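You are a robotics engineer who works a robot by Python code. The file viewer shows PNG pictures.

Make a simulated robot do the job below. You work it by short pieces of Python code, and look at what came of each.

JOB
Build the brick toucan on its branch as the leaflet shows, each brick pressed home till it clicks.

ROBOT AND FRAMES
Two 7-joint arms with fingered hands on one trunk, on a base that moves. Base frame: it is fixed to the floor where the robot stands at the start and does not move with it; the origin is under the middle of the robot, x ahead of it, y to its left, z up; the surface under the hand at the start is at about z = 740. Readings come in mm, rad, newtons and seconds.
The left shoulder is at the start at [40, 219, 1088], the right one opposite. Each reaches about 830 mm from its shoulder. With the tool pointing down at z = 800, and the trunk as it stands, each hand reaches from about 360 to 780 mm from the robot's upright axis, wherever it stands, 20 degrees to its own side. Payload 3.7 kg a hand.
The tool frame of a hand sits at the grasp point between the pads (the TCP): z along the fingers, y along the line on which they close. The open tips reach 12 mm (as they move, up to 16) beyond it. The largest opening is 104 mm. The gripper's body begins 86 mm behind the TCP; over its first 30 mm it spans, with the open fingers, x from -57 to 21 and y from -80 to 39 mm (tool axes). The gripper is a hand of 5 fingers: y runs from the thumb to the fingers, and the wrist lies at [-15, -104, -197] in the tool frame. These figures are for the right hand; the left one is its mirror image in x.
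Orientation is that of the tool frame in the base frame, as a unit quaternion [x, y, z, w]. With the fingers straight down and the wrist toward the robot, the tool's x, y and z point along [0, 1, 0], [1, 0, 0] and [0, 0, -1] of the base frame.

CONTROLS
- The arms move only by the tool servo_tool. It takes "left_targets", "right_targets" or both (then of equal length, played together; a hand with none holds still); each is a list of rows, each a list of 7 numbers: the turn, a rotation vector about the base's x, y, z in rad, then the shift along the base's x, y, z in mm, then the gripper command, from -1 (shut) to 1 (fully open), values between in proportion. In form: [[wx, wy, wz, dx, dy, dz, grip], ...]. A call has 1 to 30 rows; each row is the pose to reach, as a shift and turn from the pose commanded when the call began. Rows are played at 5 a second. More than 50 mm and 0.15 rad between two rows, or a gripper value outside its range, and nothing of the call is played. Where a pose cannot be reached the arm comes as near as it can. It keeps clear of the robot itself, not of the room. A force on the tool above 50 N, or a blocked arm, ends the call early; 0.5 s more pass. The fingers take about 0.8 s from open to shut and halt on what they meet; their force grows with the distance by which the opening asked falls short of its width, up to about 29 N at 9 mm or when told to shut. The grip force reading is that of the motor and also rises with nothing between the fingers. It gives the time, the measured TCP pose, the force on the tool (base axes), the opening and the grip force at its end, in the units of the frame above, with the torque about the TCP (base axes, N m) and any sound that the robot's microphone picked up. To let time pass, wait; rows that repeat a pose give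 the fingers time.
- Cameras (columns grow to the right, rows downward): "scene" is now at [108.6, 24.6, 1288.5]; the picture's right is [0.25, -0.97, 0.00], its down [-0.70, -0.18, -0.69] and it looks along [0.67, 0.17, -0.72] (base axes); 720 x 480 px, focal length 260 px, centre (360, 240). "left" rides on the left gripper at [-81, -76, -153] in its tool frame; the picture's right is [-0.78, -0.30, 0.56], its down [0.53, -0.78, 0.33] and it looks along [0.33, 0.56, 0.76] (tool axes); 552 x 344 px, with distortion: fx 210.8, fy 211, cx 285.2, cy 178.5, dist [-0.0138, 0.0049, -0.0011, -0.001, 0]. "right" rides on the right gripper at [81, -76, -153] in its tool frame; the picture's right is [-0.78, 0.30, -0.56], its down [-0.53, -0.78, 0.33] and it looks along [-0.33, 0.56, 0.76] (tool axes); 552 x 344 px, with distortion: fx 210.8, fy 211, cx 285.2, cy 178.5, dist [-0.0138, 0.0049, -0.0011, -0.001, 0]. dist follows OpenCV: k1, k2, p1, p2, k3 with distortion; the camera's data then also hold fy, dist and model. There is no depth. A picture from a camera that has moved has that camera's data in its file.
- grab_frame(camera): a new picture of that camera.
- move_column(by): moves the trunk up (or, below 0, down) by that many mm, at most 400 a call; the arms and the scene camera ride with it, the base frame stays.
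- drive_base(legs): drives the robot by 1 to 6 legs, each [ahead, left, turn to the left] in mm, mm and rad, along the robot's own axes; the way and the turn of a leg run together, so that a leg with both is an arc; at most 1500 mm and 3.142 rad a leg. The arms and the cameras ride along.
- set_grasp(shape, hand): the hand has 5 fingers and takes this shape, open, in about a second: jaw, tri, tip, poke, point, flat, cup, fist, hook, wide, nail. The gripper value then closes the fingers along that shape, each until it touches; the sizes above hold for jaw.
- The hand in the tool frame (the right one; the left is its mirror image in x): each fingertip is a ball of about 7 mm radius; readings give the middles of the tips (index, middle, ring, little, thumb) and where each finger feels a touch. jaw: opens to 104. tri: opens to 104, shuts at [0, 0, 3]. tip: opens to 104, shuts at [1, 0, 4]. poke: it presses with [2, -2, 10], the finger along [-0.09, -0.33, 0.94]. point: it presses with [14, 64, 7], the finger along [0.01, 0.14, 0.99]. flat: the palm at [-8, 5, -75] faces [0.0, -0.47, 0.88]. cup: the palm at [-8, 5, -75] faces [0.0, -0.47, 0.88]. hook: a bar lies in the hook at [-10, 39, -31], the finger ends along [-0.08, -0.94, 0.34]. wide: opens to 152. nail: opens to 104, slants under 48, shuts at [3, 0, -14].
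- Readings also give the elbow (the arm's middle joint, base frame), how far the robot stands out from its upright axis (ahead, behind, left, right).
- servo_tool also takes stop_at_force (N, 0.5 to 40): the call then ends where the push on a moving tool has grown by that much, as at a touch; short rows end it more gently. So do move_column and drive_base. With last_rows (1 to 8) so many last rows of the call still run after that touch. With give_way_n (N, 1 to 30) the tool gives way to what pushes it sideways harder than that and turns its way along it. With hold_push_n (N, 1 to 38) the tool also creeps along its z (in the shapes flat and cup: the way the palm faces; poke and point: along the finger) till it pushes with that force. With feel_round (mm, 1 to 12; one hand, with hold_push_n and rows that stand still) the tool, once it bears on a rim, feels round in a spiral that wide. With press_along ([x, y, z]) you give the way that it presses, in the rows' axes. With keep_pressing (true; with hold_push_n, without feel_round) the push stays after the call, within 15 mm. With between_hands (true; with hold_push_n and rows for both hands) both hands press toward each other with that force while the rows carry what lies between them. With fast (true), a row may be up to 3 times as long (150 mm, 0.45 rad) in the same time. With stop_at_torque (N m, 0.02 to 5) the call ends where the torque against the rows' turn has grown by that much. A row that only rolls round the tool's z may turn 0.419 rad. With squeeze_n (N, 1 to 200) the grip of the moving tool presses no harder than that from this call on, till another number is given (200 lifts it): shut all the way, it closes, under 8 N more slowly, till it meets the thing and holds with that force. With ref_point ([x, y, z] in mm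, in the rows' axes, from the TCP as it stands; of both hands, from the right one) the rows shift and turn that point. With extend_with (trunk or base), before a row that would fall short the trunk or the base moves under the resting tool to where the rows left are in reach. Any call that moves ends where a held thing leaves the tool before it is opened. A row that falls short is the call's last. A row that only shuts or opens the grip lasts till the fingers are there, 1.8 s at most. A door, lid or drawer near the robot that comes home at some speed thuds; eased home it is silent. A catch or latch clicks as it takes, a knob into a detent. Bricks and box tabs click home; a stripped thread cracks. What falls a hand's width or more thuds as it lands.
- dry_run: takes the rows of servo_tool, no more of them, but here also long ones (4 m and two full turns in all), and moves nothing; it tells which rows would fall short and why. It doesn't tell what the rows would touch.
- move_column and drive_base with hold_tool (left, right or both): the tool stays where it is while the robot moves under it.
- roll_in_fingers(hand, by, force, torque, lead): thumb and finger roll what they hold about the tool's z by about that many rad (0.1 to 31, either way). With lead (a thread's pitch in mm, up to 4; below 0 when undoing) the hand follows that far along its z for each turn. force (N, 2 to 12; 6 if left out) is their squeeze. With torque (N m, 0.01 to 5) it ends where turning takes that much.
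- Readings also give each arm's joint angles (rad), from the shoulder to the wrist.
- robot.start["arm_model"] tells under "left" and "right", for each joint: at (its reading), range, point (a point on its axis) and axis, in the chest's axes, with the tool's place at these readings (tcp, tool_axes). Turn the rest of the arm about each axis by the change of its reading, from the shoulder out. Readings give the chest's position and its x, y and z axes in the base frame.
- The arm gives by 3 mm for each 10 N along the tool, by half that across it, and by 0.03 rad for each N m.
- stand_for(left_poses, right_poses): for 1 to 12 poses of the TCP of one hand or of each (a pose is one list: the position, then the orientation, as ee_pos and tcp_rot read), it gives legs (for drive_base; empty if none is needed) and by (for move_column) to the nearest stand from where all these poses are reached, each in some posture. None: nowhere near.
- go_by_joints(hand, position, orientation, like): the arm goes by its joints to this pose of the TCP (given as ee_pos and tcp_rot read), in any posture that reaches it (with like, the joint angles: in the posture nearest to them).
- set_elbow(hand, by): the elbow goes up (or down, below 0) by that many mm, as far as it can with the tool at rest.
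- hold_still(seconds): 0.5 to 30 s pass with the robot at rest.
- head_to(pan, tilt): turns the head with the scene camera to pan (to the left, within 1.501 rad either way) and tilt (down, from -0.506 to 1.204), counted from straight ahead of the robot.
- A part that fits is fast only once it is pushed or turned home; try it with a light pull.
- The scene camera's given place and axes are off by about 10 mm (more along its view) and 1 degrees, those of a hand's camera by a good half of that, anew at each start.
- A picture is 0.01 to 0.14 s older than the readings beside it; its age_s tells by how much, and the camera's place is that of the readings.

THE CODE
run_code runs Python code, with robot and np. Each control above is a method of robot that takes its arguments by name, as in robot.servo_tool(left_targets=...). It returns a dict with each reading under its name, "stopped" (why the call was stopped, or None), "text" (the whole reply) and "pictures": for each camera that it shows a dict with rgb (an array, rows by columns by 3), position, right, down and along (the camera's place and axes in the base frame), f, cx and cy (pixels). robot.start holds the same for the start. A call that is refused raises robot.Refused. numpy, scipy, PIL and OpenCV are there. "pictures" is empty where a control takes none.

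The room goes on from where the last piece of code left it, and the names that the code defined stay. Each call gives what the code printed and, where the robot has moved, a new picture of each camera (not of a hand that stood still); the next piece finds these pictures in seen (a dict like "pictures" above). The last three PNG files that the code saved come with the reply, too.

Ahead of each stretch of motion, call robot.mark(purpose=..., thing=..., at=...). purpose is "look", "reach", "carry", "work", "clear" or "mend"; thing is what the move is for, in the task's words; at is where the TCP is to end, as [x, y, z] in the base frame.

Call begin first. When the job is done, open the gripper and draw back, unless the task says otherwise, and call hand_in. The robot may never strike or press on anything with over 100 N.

Request:
begin()

```text
The code runs in /workdir/runs/start0.
clock: 0.0
left_ee_pos: [326.2, 396.1, 985.6]
left_tcp_rot: [0.707, 0.707, 0.0, -0.001]
left_force: [-0.1, -0.3, -0.3]
left_ft_torque: [-0.01, 0.0, 0.03]
left_width: 103.6
left_finger_force: 0.1
left_shape: jaw
left_fingertips: [[-6.3, 57.7, 3.4], [10.1, 60.0, 4.1], [27.9, 60.7, 0.2], [43.2, 56.8, -19.3], [0.5, -58.9, 2.0]]
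left_joint angles: [0.925, 2.035, -0.719, 2.328, 1.649, -0.981, 0.503]
left_elbow: [-50.7, 507.2, 1174.7]
right_ee_pos: [425.1, 8.7, 968.0]
right_tcp_rot: [0.707, 0.707, 0.0, 0.0]
right_force: [0.2, 0.2, -0.4]
right_ft_torque: [-0.01, 0.02, 0.0]
right_width: 103.6
right_finger_force: 0.0
right_shape: jaw
right_fingertips: [[6.0, 58.2, 2.6], [-10.5, 58.9, 5.3], [-27.7, 58.6, 0.2], [-43.2, 57.1, -19.1], [0.0, -59.6, 1.5]]
right_joint angles: [1.833, 0.326, -1.56, 2.018, -1.948, 1.623, -1.461]
right_elbow: [333.5, -302.1, 1165.9]
trunk travel left (down, up): [-325.0, 146.0]
robot x, y, heading: [-0.6, -0.9, 0.005]
stands out: [502.0, 387.0, 584.0, 353.0]
chest position: [1.4, 1.2, 1087.5]
chest axes: [[1.0, 0.0, -0.0005], [0.0, 1.0, -0.0017], [0.0005, 0.0017, 1.0]]
head pan, tilt: [0.25, 0.806]
at 0 s; pictures: scene, right, left
```

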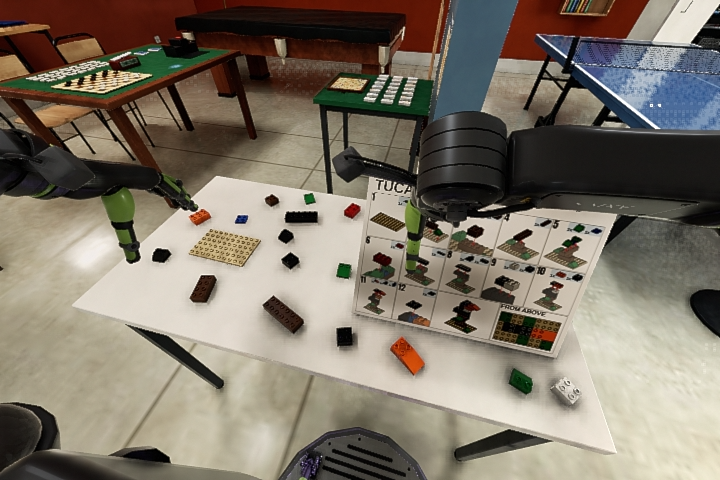

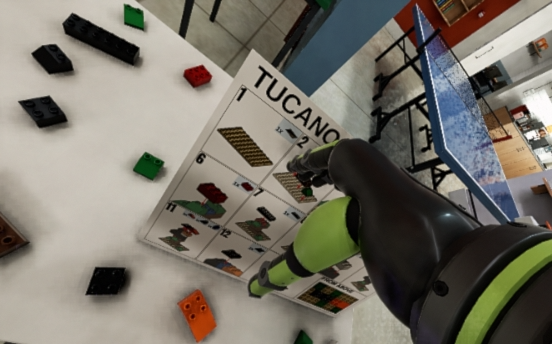

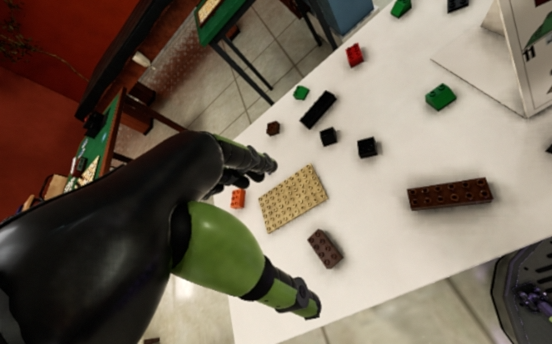

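```python
import numpy as np, cv2, os
from PIL import Image
print(robot.start.keys())
P=robot.start['pictures']
for k,v in P.items():
    print(k,{a:(b if a!='rgb' else b.shape) for a,b in v.items()})
def crop(pic,x0,y0,x1,y1,s,name):
    im=pic['rgb'] if isinstance(pic,dict) else pic
    c=im[y0:y1,x0:x1]
    c=cv2.resize(c,None,fx=s,fy=s,interpolation=cv2.INTER_CUBIC)
    Image.fromarray(c).save(name)
crop(P['scene'],340,160,630,370,5,'a.png')
crop(P['scene'],130,170,430,390,5,'b.png')
print(robot.start['arm_model'])
print(os.getcwd())
```

```text
dict_keys(['stopped', 'text', 'clock', 'left_ee_pos', 'left_tcp_rot', 'left_force', 'left_ft_torque', 'left_width', 'left_finger_force', 'left_shape', 'left_fingertips', 'left_joint angles', 'left_elbow', 'right_ee_pos', 'right_tcp_rot', 'right_force', 'right_ft_torque', 'right_width', 'right_finger_force', 'right_shape', 'right_fingertips', 'right_joint angles', 'right_elbow', 'trunk travel left (down, up)', 'robot x, y, heading', 'stands out', 'chest position', 'chest axes', 'head pan, tilt', 'pictures', 'arm_model'])
scene {'position': array([ 108.6,   24.6, 1288.5]), 'right': array([ 0.2464, -0.9692,  0.0016]), 'down': array([-0.7001, -0.1791, -0.6912]), 'along': array([ 0.6702,  0.1692, -0.7226]), 'f': 260.2, 'cx': 360.0, 'cy': 240.0, 'age_s': 0.024, 'rgb': (480, 720, 3)}
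right {'position': array([ 347.4,   88.8, 1120.6]), 'right': array([ 0.2953, -0.7753,  0.5582]), 'down': array([-0.777 , -0.5349, -0.3321]), 'along': array([ 0.5561, -0.3357, -0.7603]), 'f': 210.8, 'cx': 285.2, 'cy': 178.5, 'fy': 211.0, 'dist': array([-0.0138,  0.0049, -0.0011, -0.001 ,  0.    ]), 'model': 'radial', 'age_s': 0.046, 'rgb': (344, 552, 3)}
left {'position': array([ 249.9,  315.6, 1138.1]), 'right': array([-0.2982, -0.7761, -0.5557]), 'down': array([-0.7766,  0.5357, -0.3315]), 'along': array([ 0.555 ,  0.3327, -0.7625]), 'f': 210.8, 'cx': 285.2, 'cy': 178.5, 'fy': 211.0, 'dist': array([-0.0138,  0.0049, -0.0011, -0.001 ,  0.    ]), 'model': 'radial', 'age_s': 0.022, 'rgb': (344, 552, 3)}
{'left': {'at': [0.92537, 2.0347, -0.7189, 2.32809, 1.64969, -0.98157, 0.50231], 'range': [[-1.15192, 2.96706], [-0.40143, 2.56563], [-2.56563, 2.56563], [0.03491, 2.51327], [-2.86234, 2.86234], [-2.00713, 2.00713], [-3.00197, 3.00197]], 'point': [[39.5, 148.7, 0.9], [39.5, 217.3, 1.0], [5.4, 302.3, 26.7], [-55.5, 506.7, 91.8], [37.9, 486.2, 98.5], [220.3, 406.5, 97.4], [253.4, 406.6, 53.5]], 'axis': [[0.0, -1.0, -0.0017], [0.6012, -0.0014, 0.7991], [0.3576, -0.8938, -0.2705], [0.1419, 0.3383, -0.9303], [-0.9164, 0.4003, 0.0058], [-0.3843, -0.8757, -0.2923], [-0.6023, -0.0021, 0.7983]], 'slides': [False, False, False, False, False, False, False], 'tcp': [324.9, 392.0, -99.8], 'tool_axes': [[0.0, 1.0, 0.0027], [1.0, 0.0, 0.0006], [0.0006, 0.0027, -1.0]]}, 'right': {'at': [1.8326, 0.32638, -1.5612, 2.01795, -1.94831, 1.62333, -1.46171], 'range': [[-1.15192, 2.96706], [-0.40143, 2.56563], [-2.56563, 2.56563], [0.03491, 2.51327], [-2.86234, 2.86234], [-2.00713, 2.00713], [-3.00197, 3.00197]], 'point': [[39.5, -152.5, 0.3], [39.5, -221.0, 0.2], [126.5, -251.6, 23.5], [335.8, -303.9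, 79.8], [343.8, -208.5, 83.1], [320.2, -10.9, 78.9], [353.3, -10.8, 35.0]], 'axis': [[0.0, -1.0, -0.0017], [0.2593, 0.0017, -0.9658], [0.9148, -0.3211, 0.245], [-0.2623, -0.0108, 0.9649], [-0.1186, 0.9927, -0.0211], [-0.7936, -0.1075, -0.5989], [0.6022, 0.002, -0.7983]], 'slides': [False, False, False, False, False, False, False], 'tcp': [424.8, 4.6, -118.3], 'tool_axes': [[-0.0001, 1.0, 0.0024], [1.0, 0.0001, 0.0005], [0.0005, 0.0024, -1.0]]}}
/workdir/runs/start0
at 0 s; pictures: a.png, b.png
```

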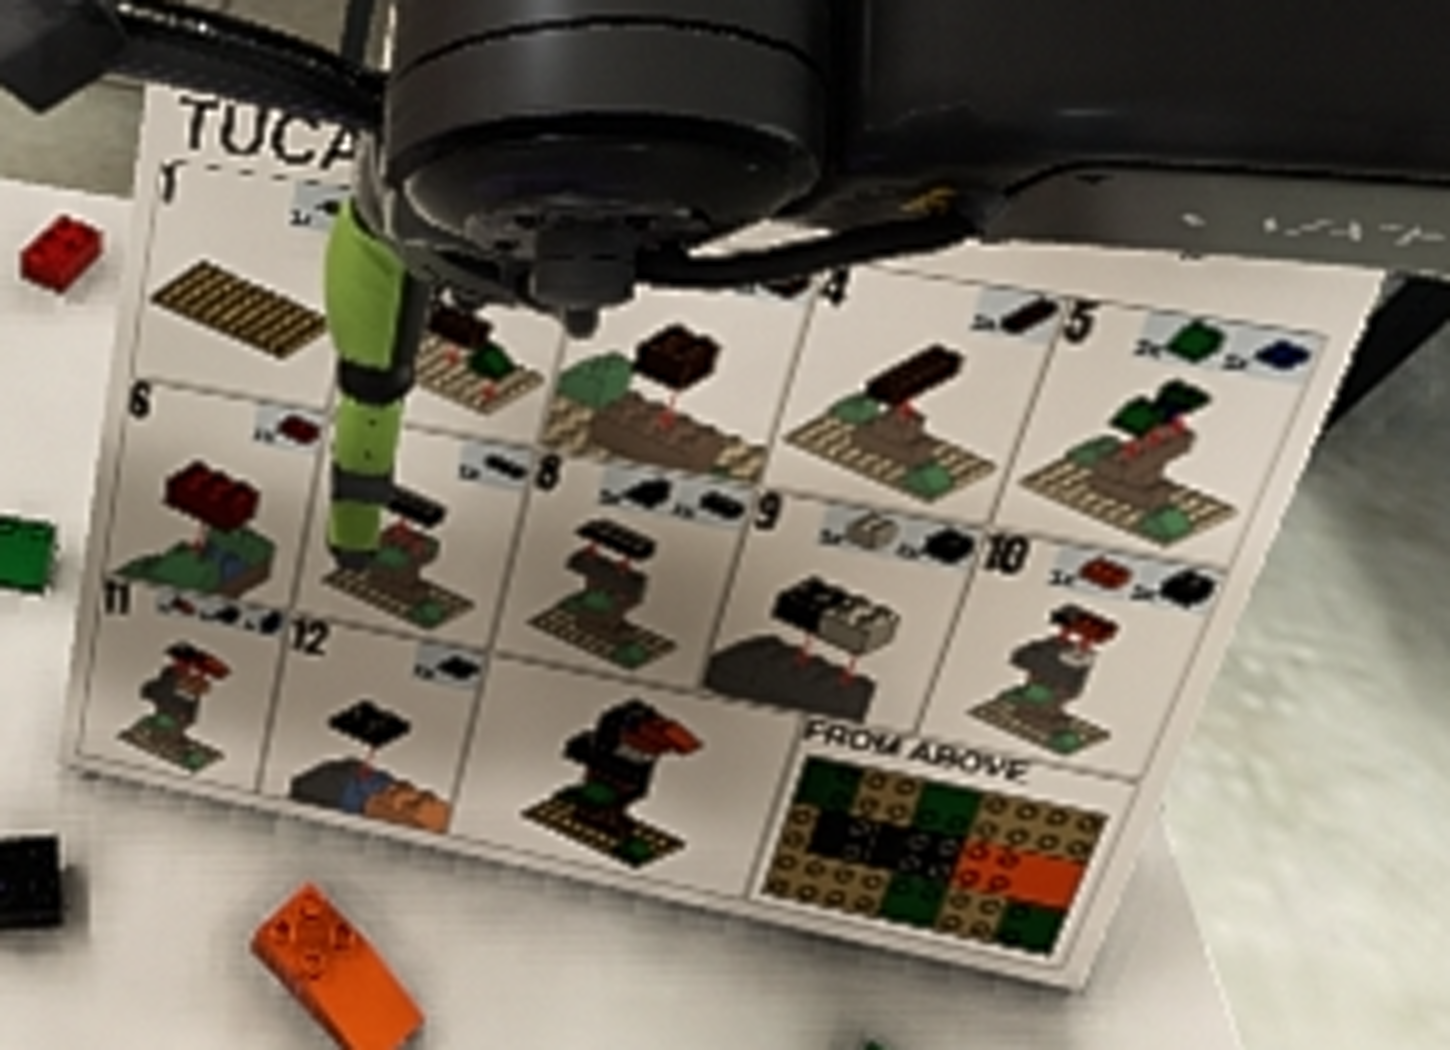

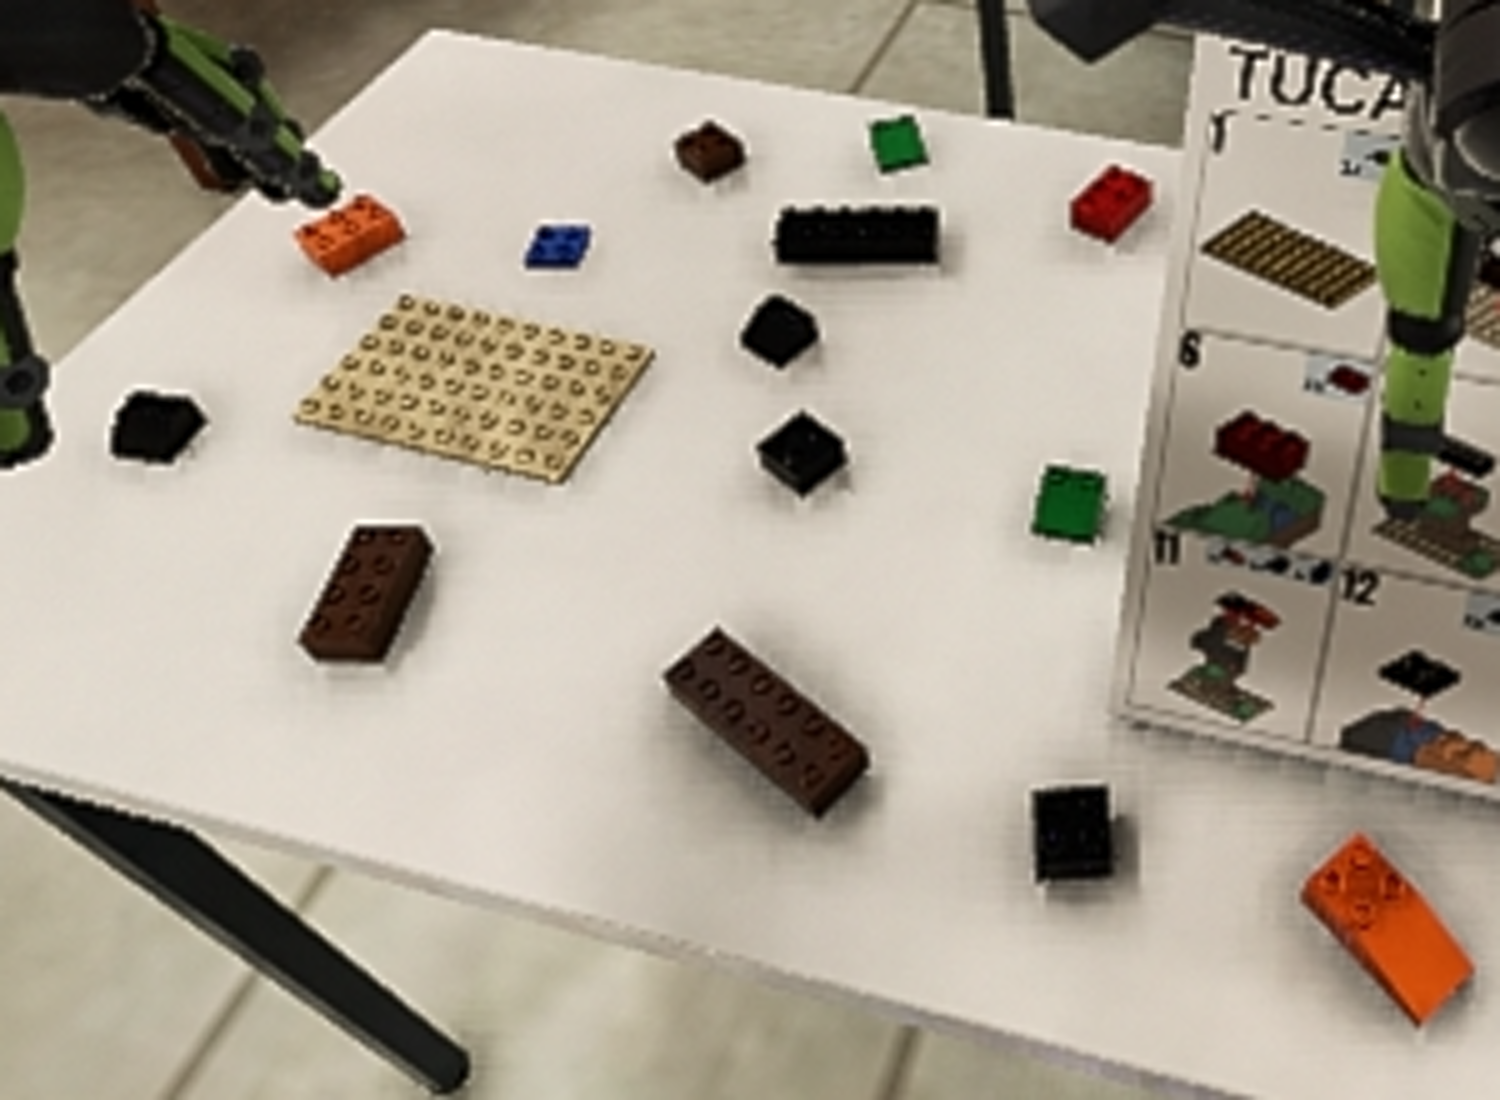

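```python
from scipy.spatial.transform import Rotation as Rot
def Kd(p):
    K=np.array([[p['f'],0,p['cx']],[0,p.get('fy',p['f']),p['cy']],[0,0,1.]])
    return K,np.array(p.get('dist',np.zeros(5)),float)
def Rc(p):
    R=np.array([p['right'],p['down'],p['along']],float)
    u,_,vt=np.linalg.svd(R); return u@vt
def proj(p,X):
    X=np.asarray(X,float); sh=X.shape[:-1]
    Xc=(X.reshape(-1,3)-p['position'])@Rc(p).T
    K,d=Kd(p)
    z=np.where(Xc[:,2]>1,Xc[:,2],np.nan)
    x=Xc[:,0]/z;y=Xc[:,1]/z;r2=x*x+y*y
    k=1+d[0]*r2+d[1]*r2*r2+d[4]*r2**3
    xd=x*k+2*d[2]*x*y+d[3]*(r2+2*x*x); yd=y*k+d[2]*(r2+2*y*y)+2*d[3]*x*y
    return np.stack([K[0,0]*xd+K[0,2],K[1,1]*yd+K[1,2]],-1).reshape(sh+(2,))
def ray(p,uv):
    K,d=Kd(p); uv=np.asarray(uv,float).reshape(-1,1,2)
    n=cv2.undistortPoints(uv,K,d).reshape(-1,2)
    v=np.c_[n,np.ones(len(n))]@Rc(p)
    return v/np.linalg.norm(v,axis=1,keepdims=True)
def onz(p,uv,z):
    v=ray(p,uv); t=(z-p['position'][2])/v[:,2]
    return np.squeeze(p['position']+v*t[:,None])
def warp(p,O,ex,ey,w,h,s,img=None,interp=cv2.INTER_CUBIC):
    u,v=np.meshgrid(np.arange(int(w*s))/s,np.arange(int(h*s))/s)
    X=np.asarray(O,float)+u[...,None]*np.asarray(ex,float)+v[...,None]*np.asarray(ey,float)
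    uv=np.nan_to_num(proj(p,X),nan=-100).astype(np.float32)
    return cv2.remap(p['rgb'] if img is None else img,uv[...,0],uv[...,1],interp)
def gam(im,g=0.6):
    return (255*(im/255.)**g).clip(0,255).astype(np.uint8)
def top(p,x0,x1,y0,y1,z,s,grid=50,g=1.0):
    im=gam(warp(p,[x1,y1,z],[0,-1,0],[-1,0,0],y1-y0,x1-x0,s),g)
    im=np.ascontiguousarray(im)
    if grid:
        for x in range(int(np.ceil(x0/grid))*grid,int(x1)+1,grid):
            r=int(round((x1-x)*s)); cv2.putText(im,str(x),(0,r),0,0.45,(0,0,255),1)
            for y in range(int(np.ceil(y0/grid))*grid,int(y1)+1,grid):
                c=int(round((y1-y)*s)); cv2.drawMarker(im,(c,r),(0,160,255),0,7,1)
        for y in range(int(np.ceil(y0/grid))*grid,int(y1)+1,grid):
            cv2.putText(im,str(y),(int((y1-y)*s),12),0,0.45,(0,0,255),1)
    return im
def save(im,n): Image.fromarray(im).save(n)
save(top(P['scene'],250,900,-400,750,740,1.3),'a.png')
save(top(P['left'],250,900,-100,750,740,1.6),'b.png')
save(top(P['right'],250,900,-400,450,740,1.6),'c.png')
```

```text
at 0 s; pictures: a.png, b.png, c.png
```

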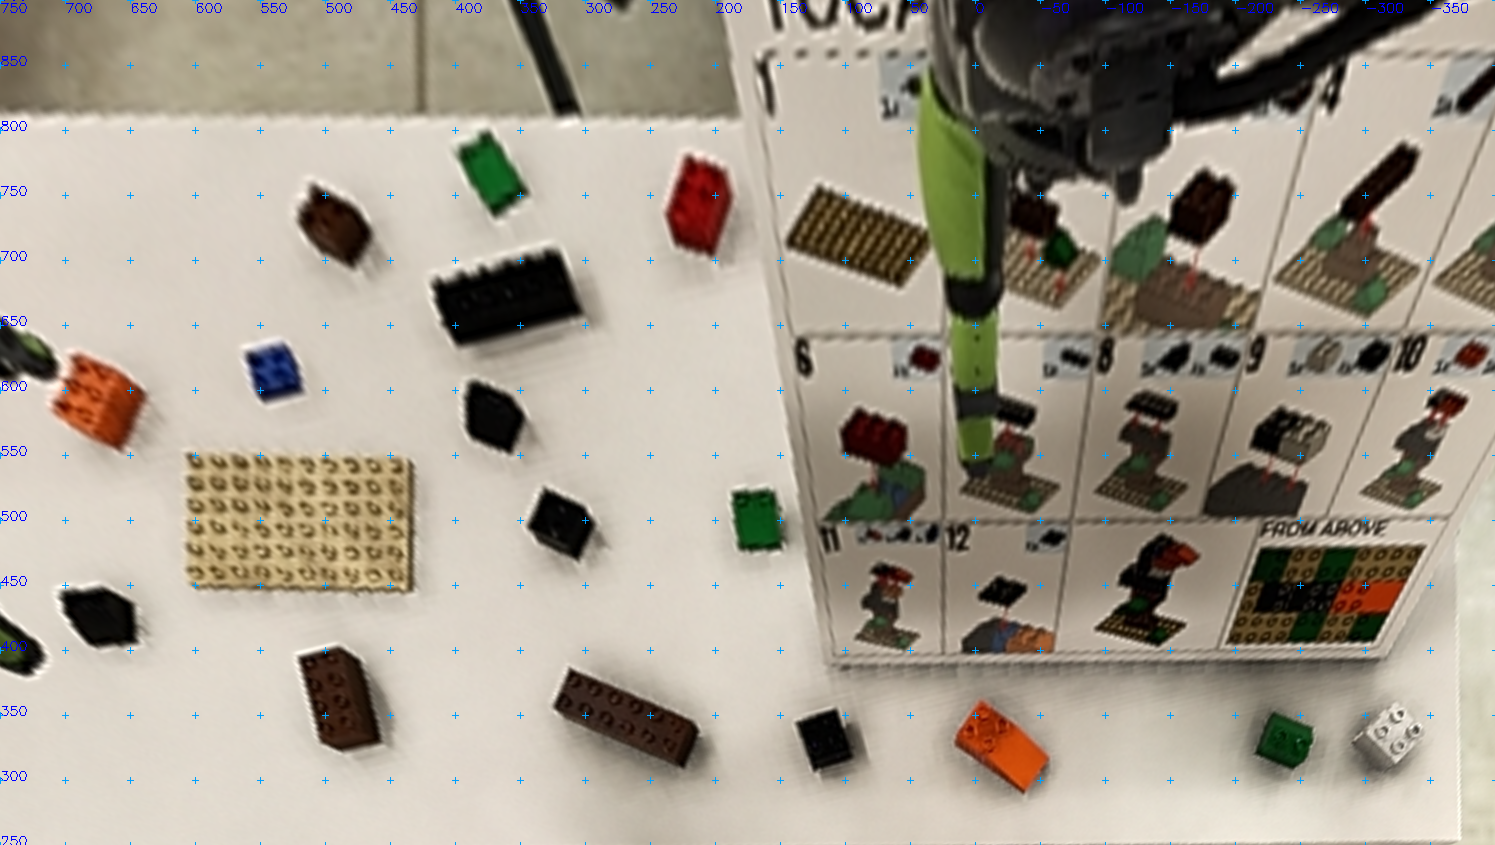

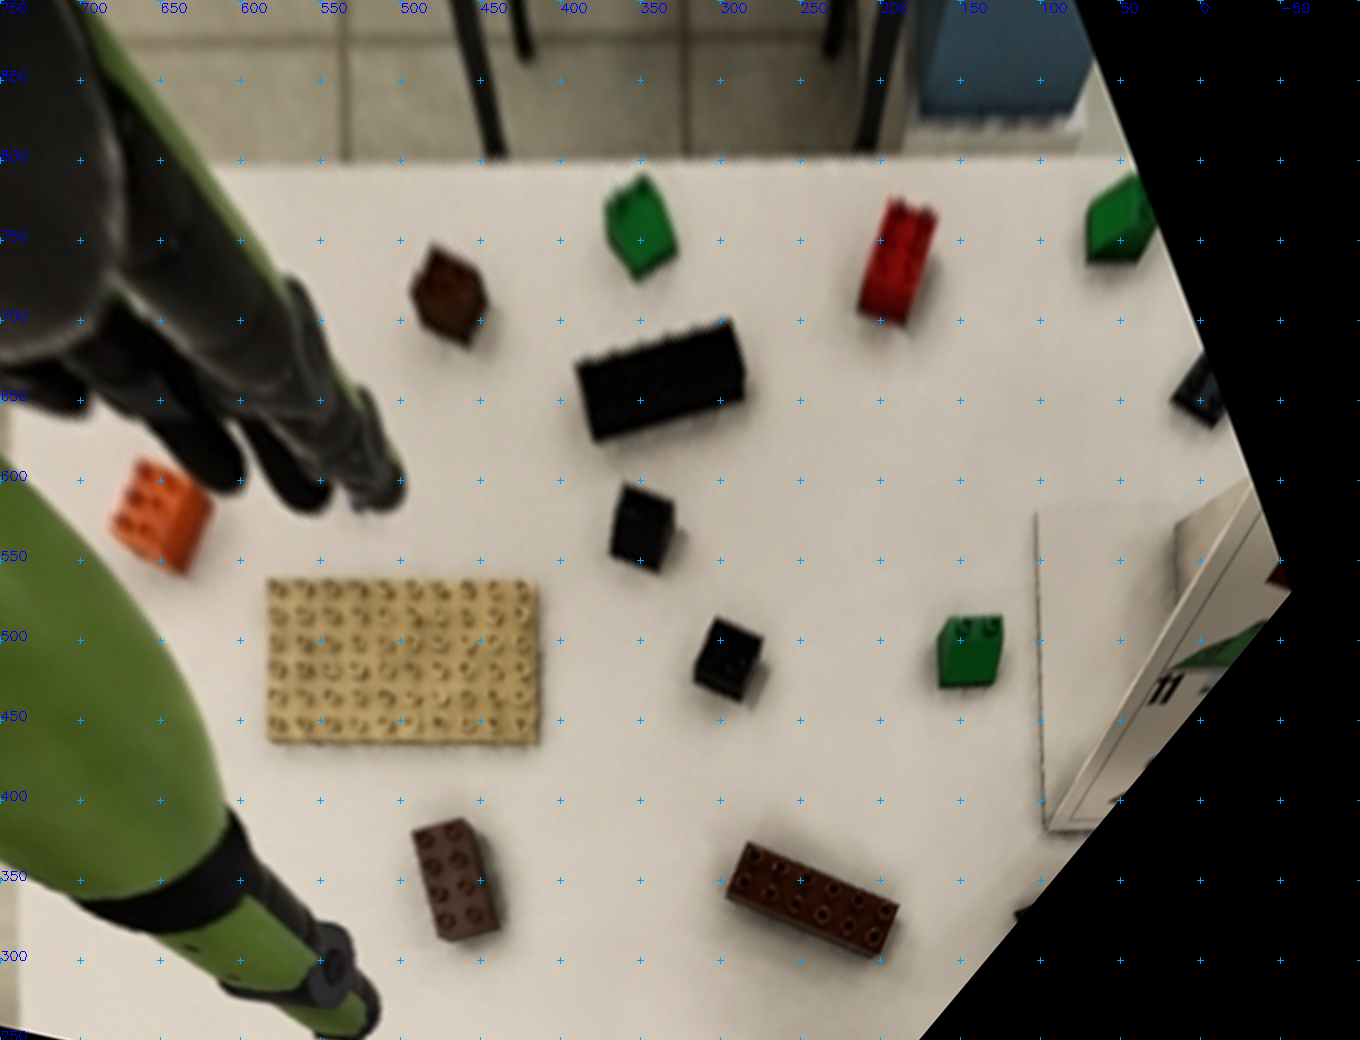

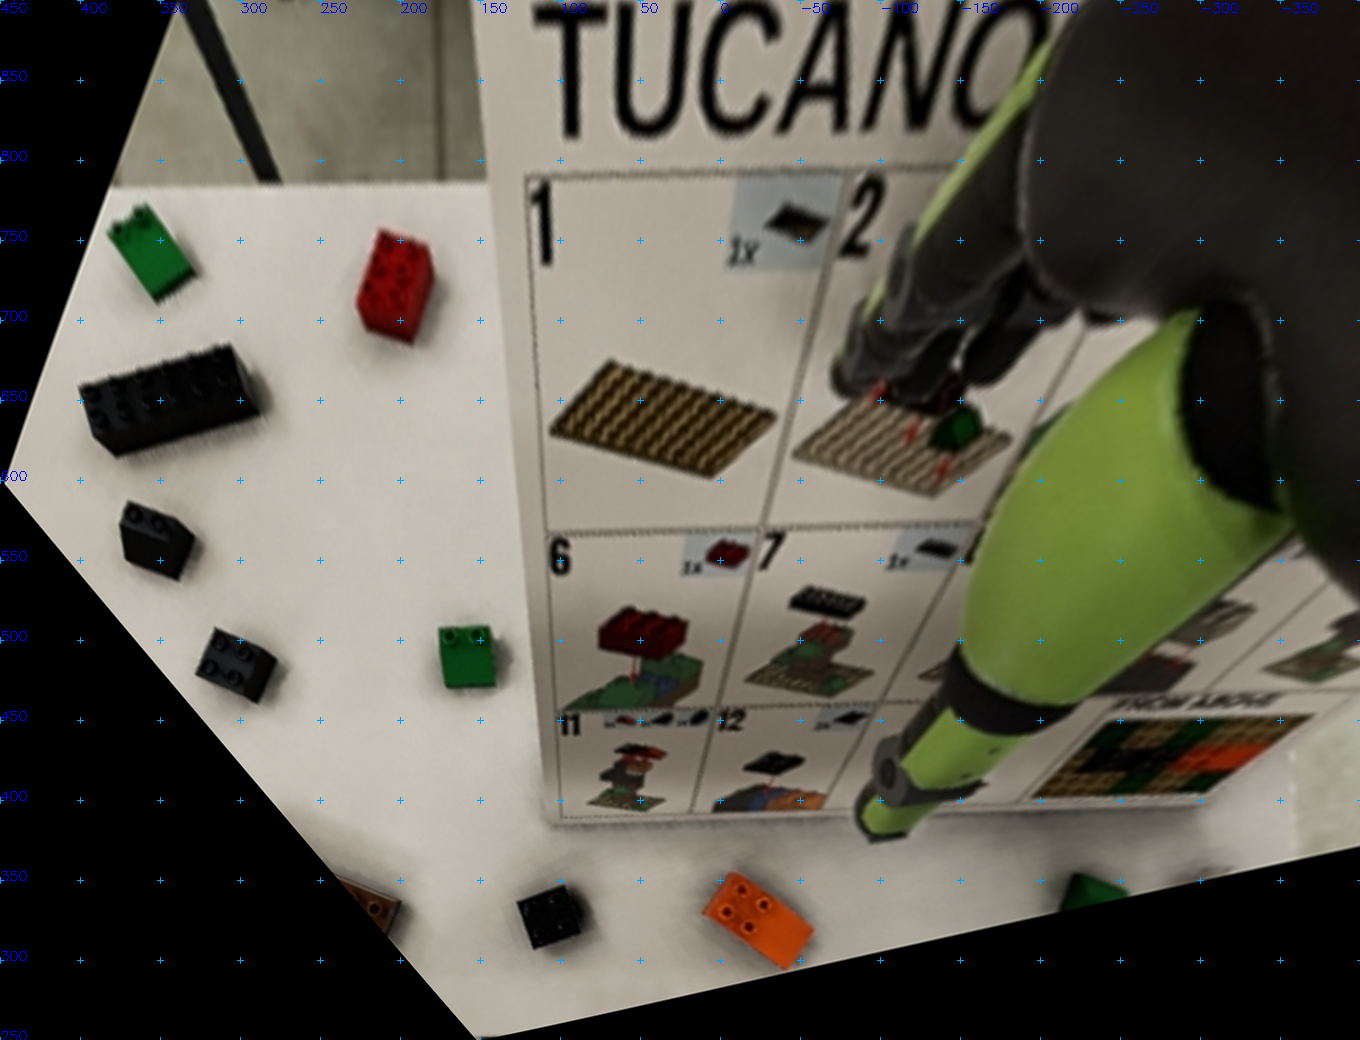

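```python
def tri(obs):
    A=np.zeros((3,3));b=np.zeros(3)
    for p,uv in obs:
        v=ray(p,uv)[0];M=np.eye(3)-np.outer(v,v);A+=M;b+=M@p['position']
    X=np.linalg.solve(A,b)
    return X,[np.round(proj(p,X)-uv,1) for p,uv in obs]
S,Rr,L=P['scene'],P['right'],P['left']
print(tri([(S,(369,177)),(Rr,(252,49))]))
print(tri([(S,(352.5,314.5)),(Rr,(137,239)),(L,(528,117))]))
print(onz(S,[(352.5,314.5),(557,358)],743))
crop(Rr,100,20,400,344,4,'a.png')
crop(L,380,0,552,172,6,'b.png')
crop(S,0,0,720,480,2,'c.png')
```

```text
(array([ 487.32204925,  104.97907403, 1034.97269805]), [array([-0.3,  2.8]), array([ 4. , -6.6])])
(array([378.31669708, 106.17736845, 757.22906771]), [array([ 1.4, -0.8]), array([-2.9,  3.1]), array([-3.4, -0. ])])
[[ 382.74531139  111.02323023  743.        ]
 [ 392.84170854 -315.80205368  743.        ]]
at 0 s; pictures: a.png, b.png, c.png
```

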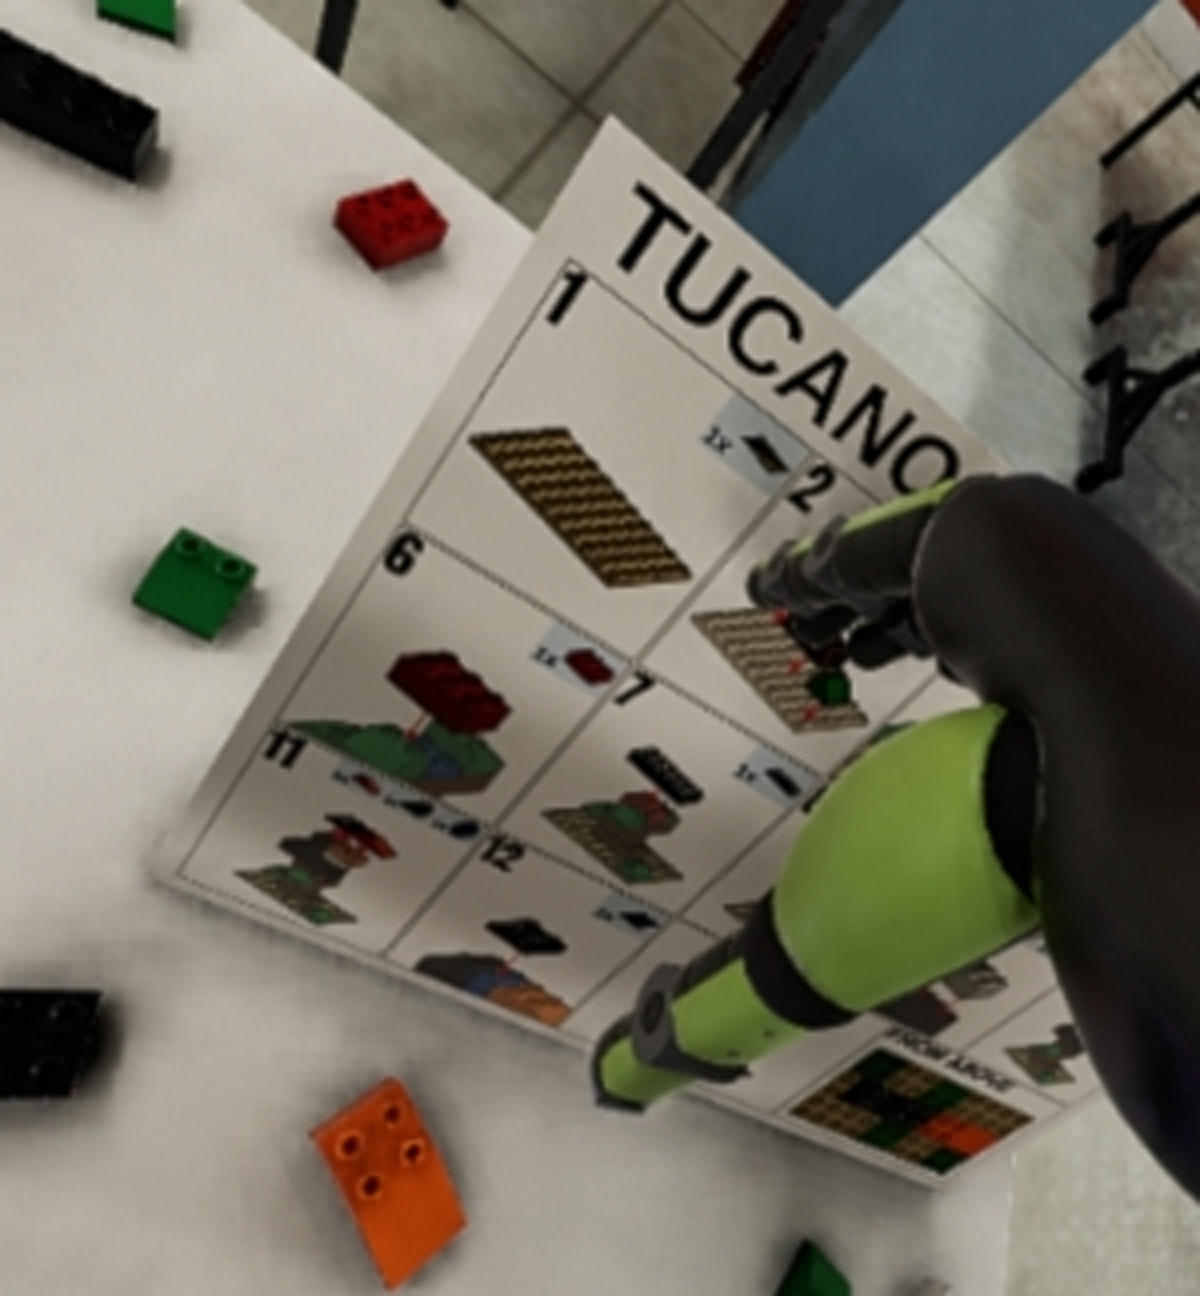

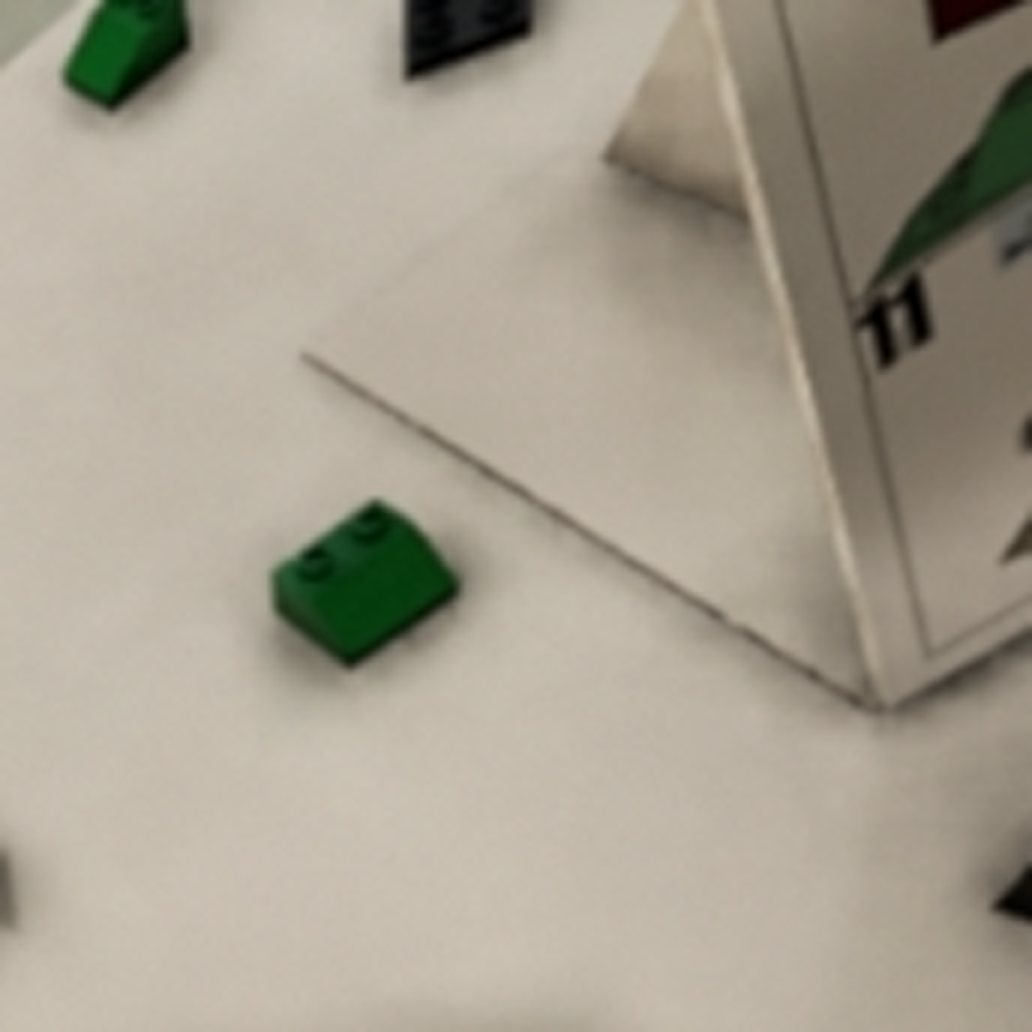

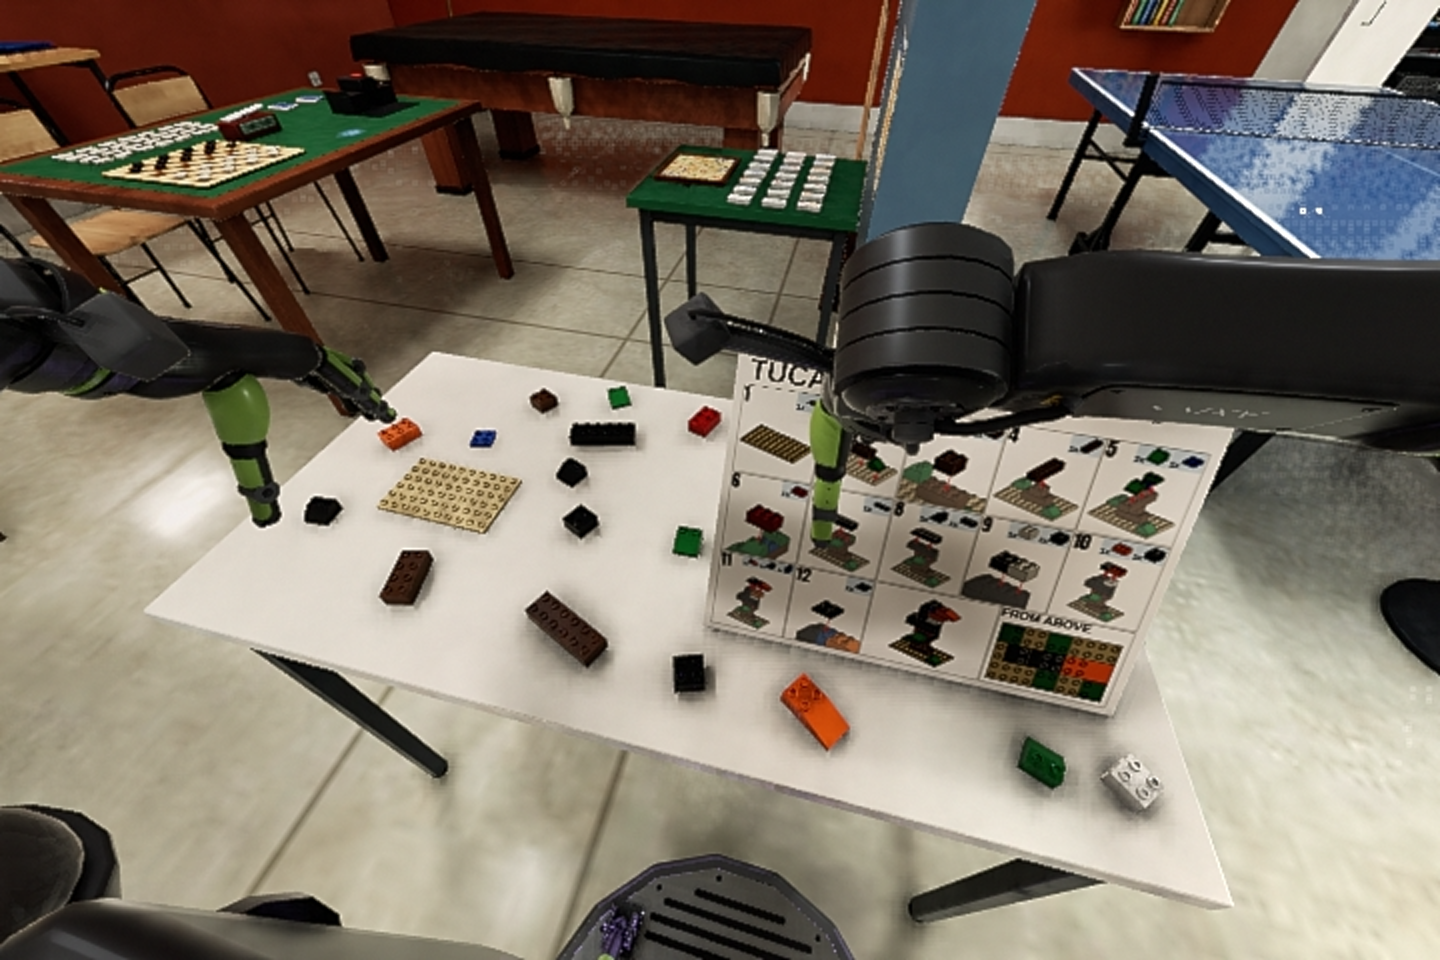

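```python
from scipy.optimize import least_squares
# inner frame corners in scene
cs=np.array([(340+163/5-.4,160+160/5-.4),(340+1327/5-.4,160+333/5-.4),(340+1068/5-.4,160+968/5-.4),(340+78/5-.4,160+753/5-.4)])
def lf(x):
    O=np.array([x[0],x[1],752.]);yaw,lean,w,h=x[2:6]
    ex=np.array([np.sin(yaw),-np.cos(yaw),0]);f=np.array([np.cos(yaw),np.sin(yaw),0])
    eu=f*np.sin(lean)+np.array([0,0,np.cos(lean)])
    return O,ex,eu,w,h
def res(x):
    O,ex,eu,w,h=lf(x)
    return (proj(S,np.array([O+eu*h,O+eu*h+ex*w,O+ex*w,O]))-cs).ravel()
r=least_squares(res,[385,100,0,.4,400,260]);print(r.x,r.fun)
O,ex,eu,w,h=lf(r.x)
n=np.cross(ex,eu);print(n)
print('tip dist',(np.array([484,0,965])-O)@n)
save(gam(warp(S,O+eu*(h+50)-ex*15,ex,-eu,w+30,h+65,3.5),0.75),'a.png')
```

```text
[3.91482849e+02 1.05142964e+02 9.51896907e-03 5.26539673e-01
 4.10093157e+02 2.66712852e+02] [-5.95086251e-01  3.00832596e-01 -4.52102834e-02 -3.61721971e-01
  4.56749870e-04  5.26882194e-01  7.42877581e-01 -4.62043765e-01]
[-0.86451204 -0.00822951  0.50254473]
tip dist 27.925110876996886
at 0 s; pictures: a.png
```

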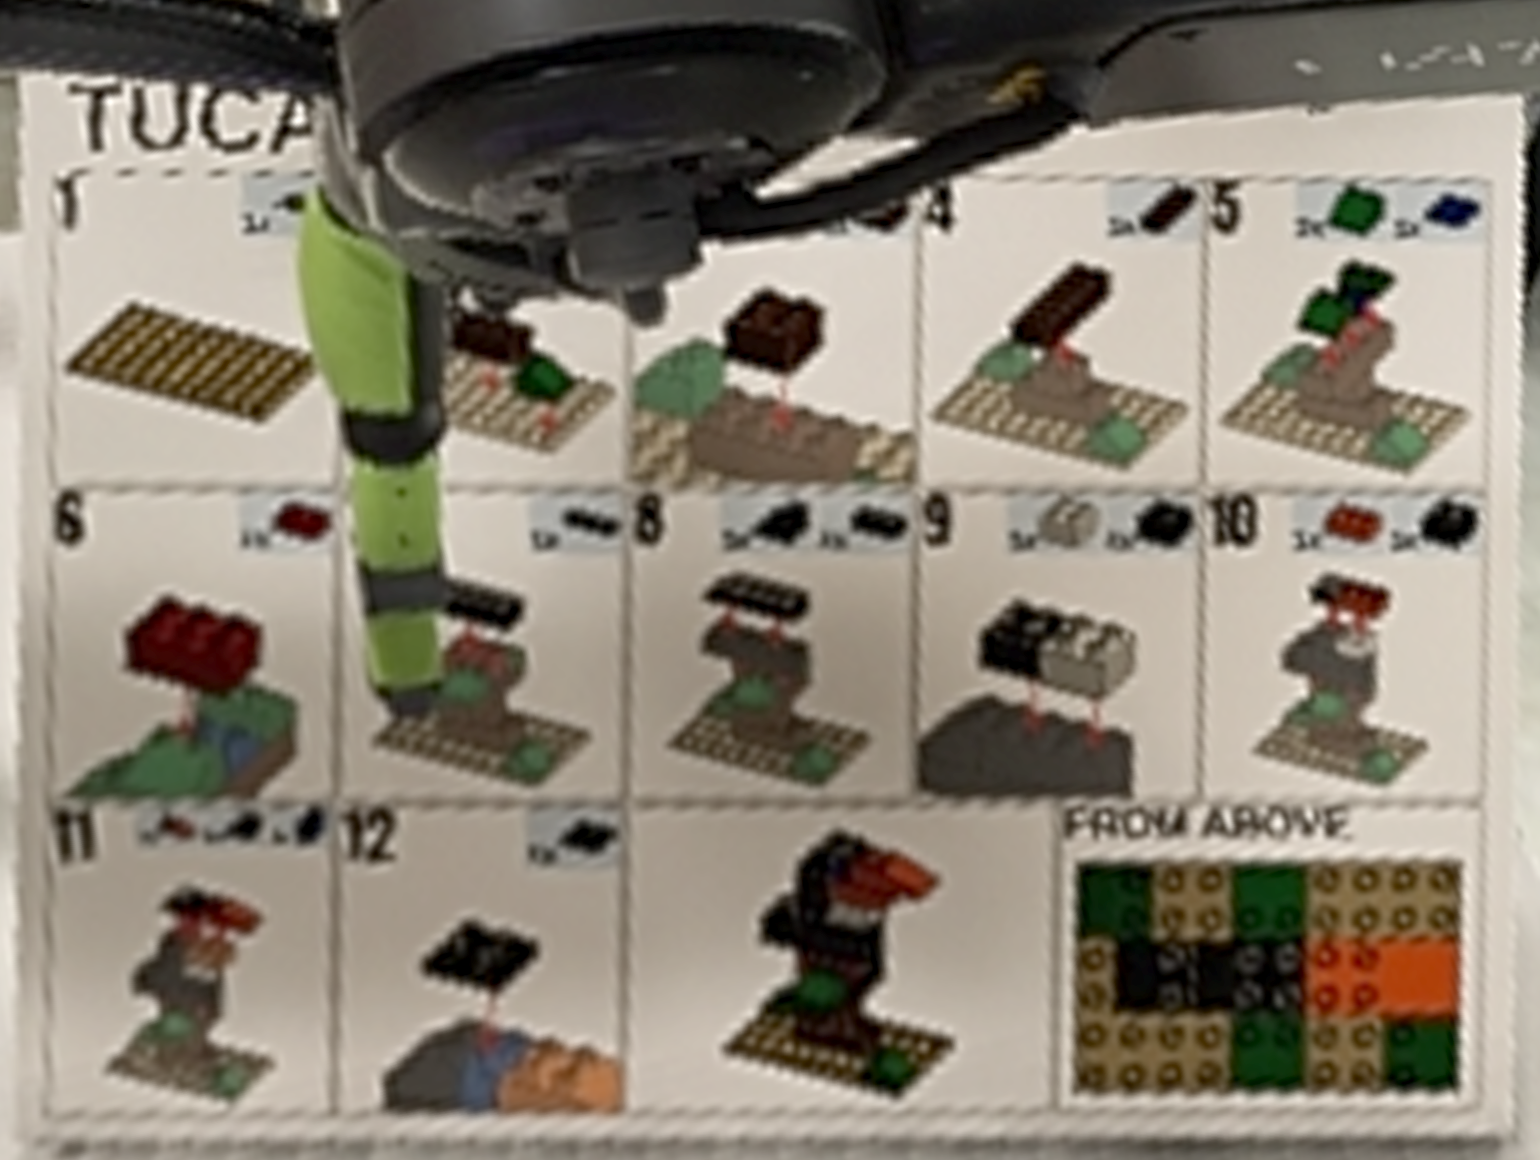

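```python
LEAF=dict(O=O.copy(),ex=ex.copy(),eu=eu.copy(),n=n.copy(),w=w,h=h)
R0=np.array([[0,1,0],[1,0,0],[0,0,-1.]]).T
def Rz(d): return Rot.from_euler('z',d,degrees=True).as_matrix()
def Ry(d): return Rot.from_euler('y',d,degrees=True).as_matrix()
def Rx(d): return Rot.from_euler('x',d,degrees=True).as_matrix()
def down(yaw): return Rz(yaw)@R0
ST=dict(robot.start)
def upd(r):
    for k,v in r.items():
        if k not in('pictures',): ST[k]=v
    return r
def pose(hd): return np.array(ST[hd+'_ee_pos'],float),Rot.from_quat(ST[hd+'_tcp_rot']).as_matrix()
def quat(R): return Rot.from_matrix(R).as_quat().tolist()
def camof(hd,p,R):
    p0=np.array(robot.start[hd+'_ee_pos']);Ra=Rot.from_quat(robot.start[hd+'_tcp_rot']).as_matrix();c=P[hd]
    M=R@Ra.T;d=dict(c);d['position']=p+M@(c['position']-p0)
    for k in('right','down','along'): d[k]=M@c[k]
    return d
def rowsto(hd,poses,g=1):
    p0,Ra=pose(hd)
    return [list(Rot.from_matrix(R@Ra.T).as_rotvec())+list(np.array(p)-p0)+[g] for p,R in poses]
# simulate coverage
mask=np.full((344,552,3),255,np.uint8)
cv2.fillPoly(mask,[np.array([(270,200),(300,150),(340,130),(420,190),(552,220),(552,344),(420,344),(330,290),(270,260)])],(60,60,60))
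for gx in range(0,552,20): mask[:,gx]//=2
for gy in range(0,344,20): mask[gy]//=2
ims=[]
for yaw,pit,u in[(-20,0,40),(-20,0,70),(-35,0,50),(-20,10,50),(-35,10,50),(0,10,50)]:
    R=Ry(pit)@down(yaw);p=O+ex*280+eu*u+n*38
    c=camof('right',p,R)
    im=warp(c,O+eu*h,ex,-eu,w,h,1.2,img=mask,interp=cv2.INTER_LINEAR)
    print(yaw,pit,u,p.round(),(c['position']-O)@np.array([ex,eu,n]).T)
    ims.append(im)
save(np.vstack([np.hstack(ims[:3]),np.hstack(ims[3:])]),'a.png')
ps=[(O+ex*a+eu*55+n*40,down(-25)) for a in(170,270,370,470)]
print([p.round() for p,_ in ps])
print(robot.dry_run(right_targets=rowsto('right',ps))['text'])
```

```text
-20 0 40 [ 381. -175.  806.] [177.72603734 149.49350217 153.28776841]
-20 0 70 [ 396. -175.  832.] [177.72603734 179.49350217 153.28776841]
-35 0 50 [ 386. -175.  814.] [169.65549651 173.56060956 129.08746519]
-20 10 50 [ 386. -175.  814.] [177.98487092 178.00220876 132.59602524]
-35 10 50 [ 386. -175.  814.] [169.91029343 187.665596   106.32642378]
0 10 50 [ 386. -175.  814.] [199.4274892  166.83771307 162.88826729]
[array([386., -65., 820.]), array([ 387., -165.,  820.]), array([ 388., -265.,  820.]), array([ 389., -365.,  820.])]
every row is in reach
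right fingertips at the last pose, as now bent (base frame): [[444.0, -386.0, 817.0], [438.0, -402.0, 816.0], [431.0, -417.0, 820.0], [423.0, -430.0, 839.0], [336.0, -342.0, 818.0]]
at 0 s; pictures: scene, a.png
```

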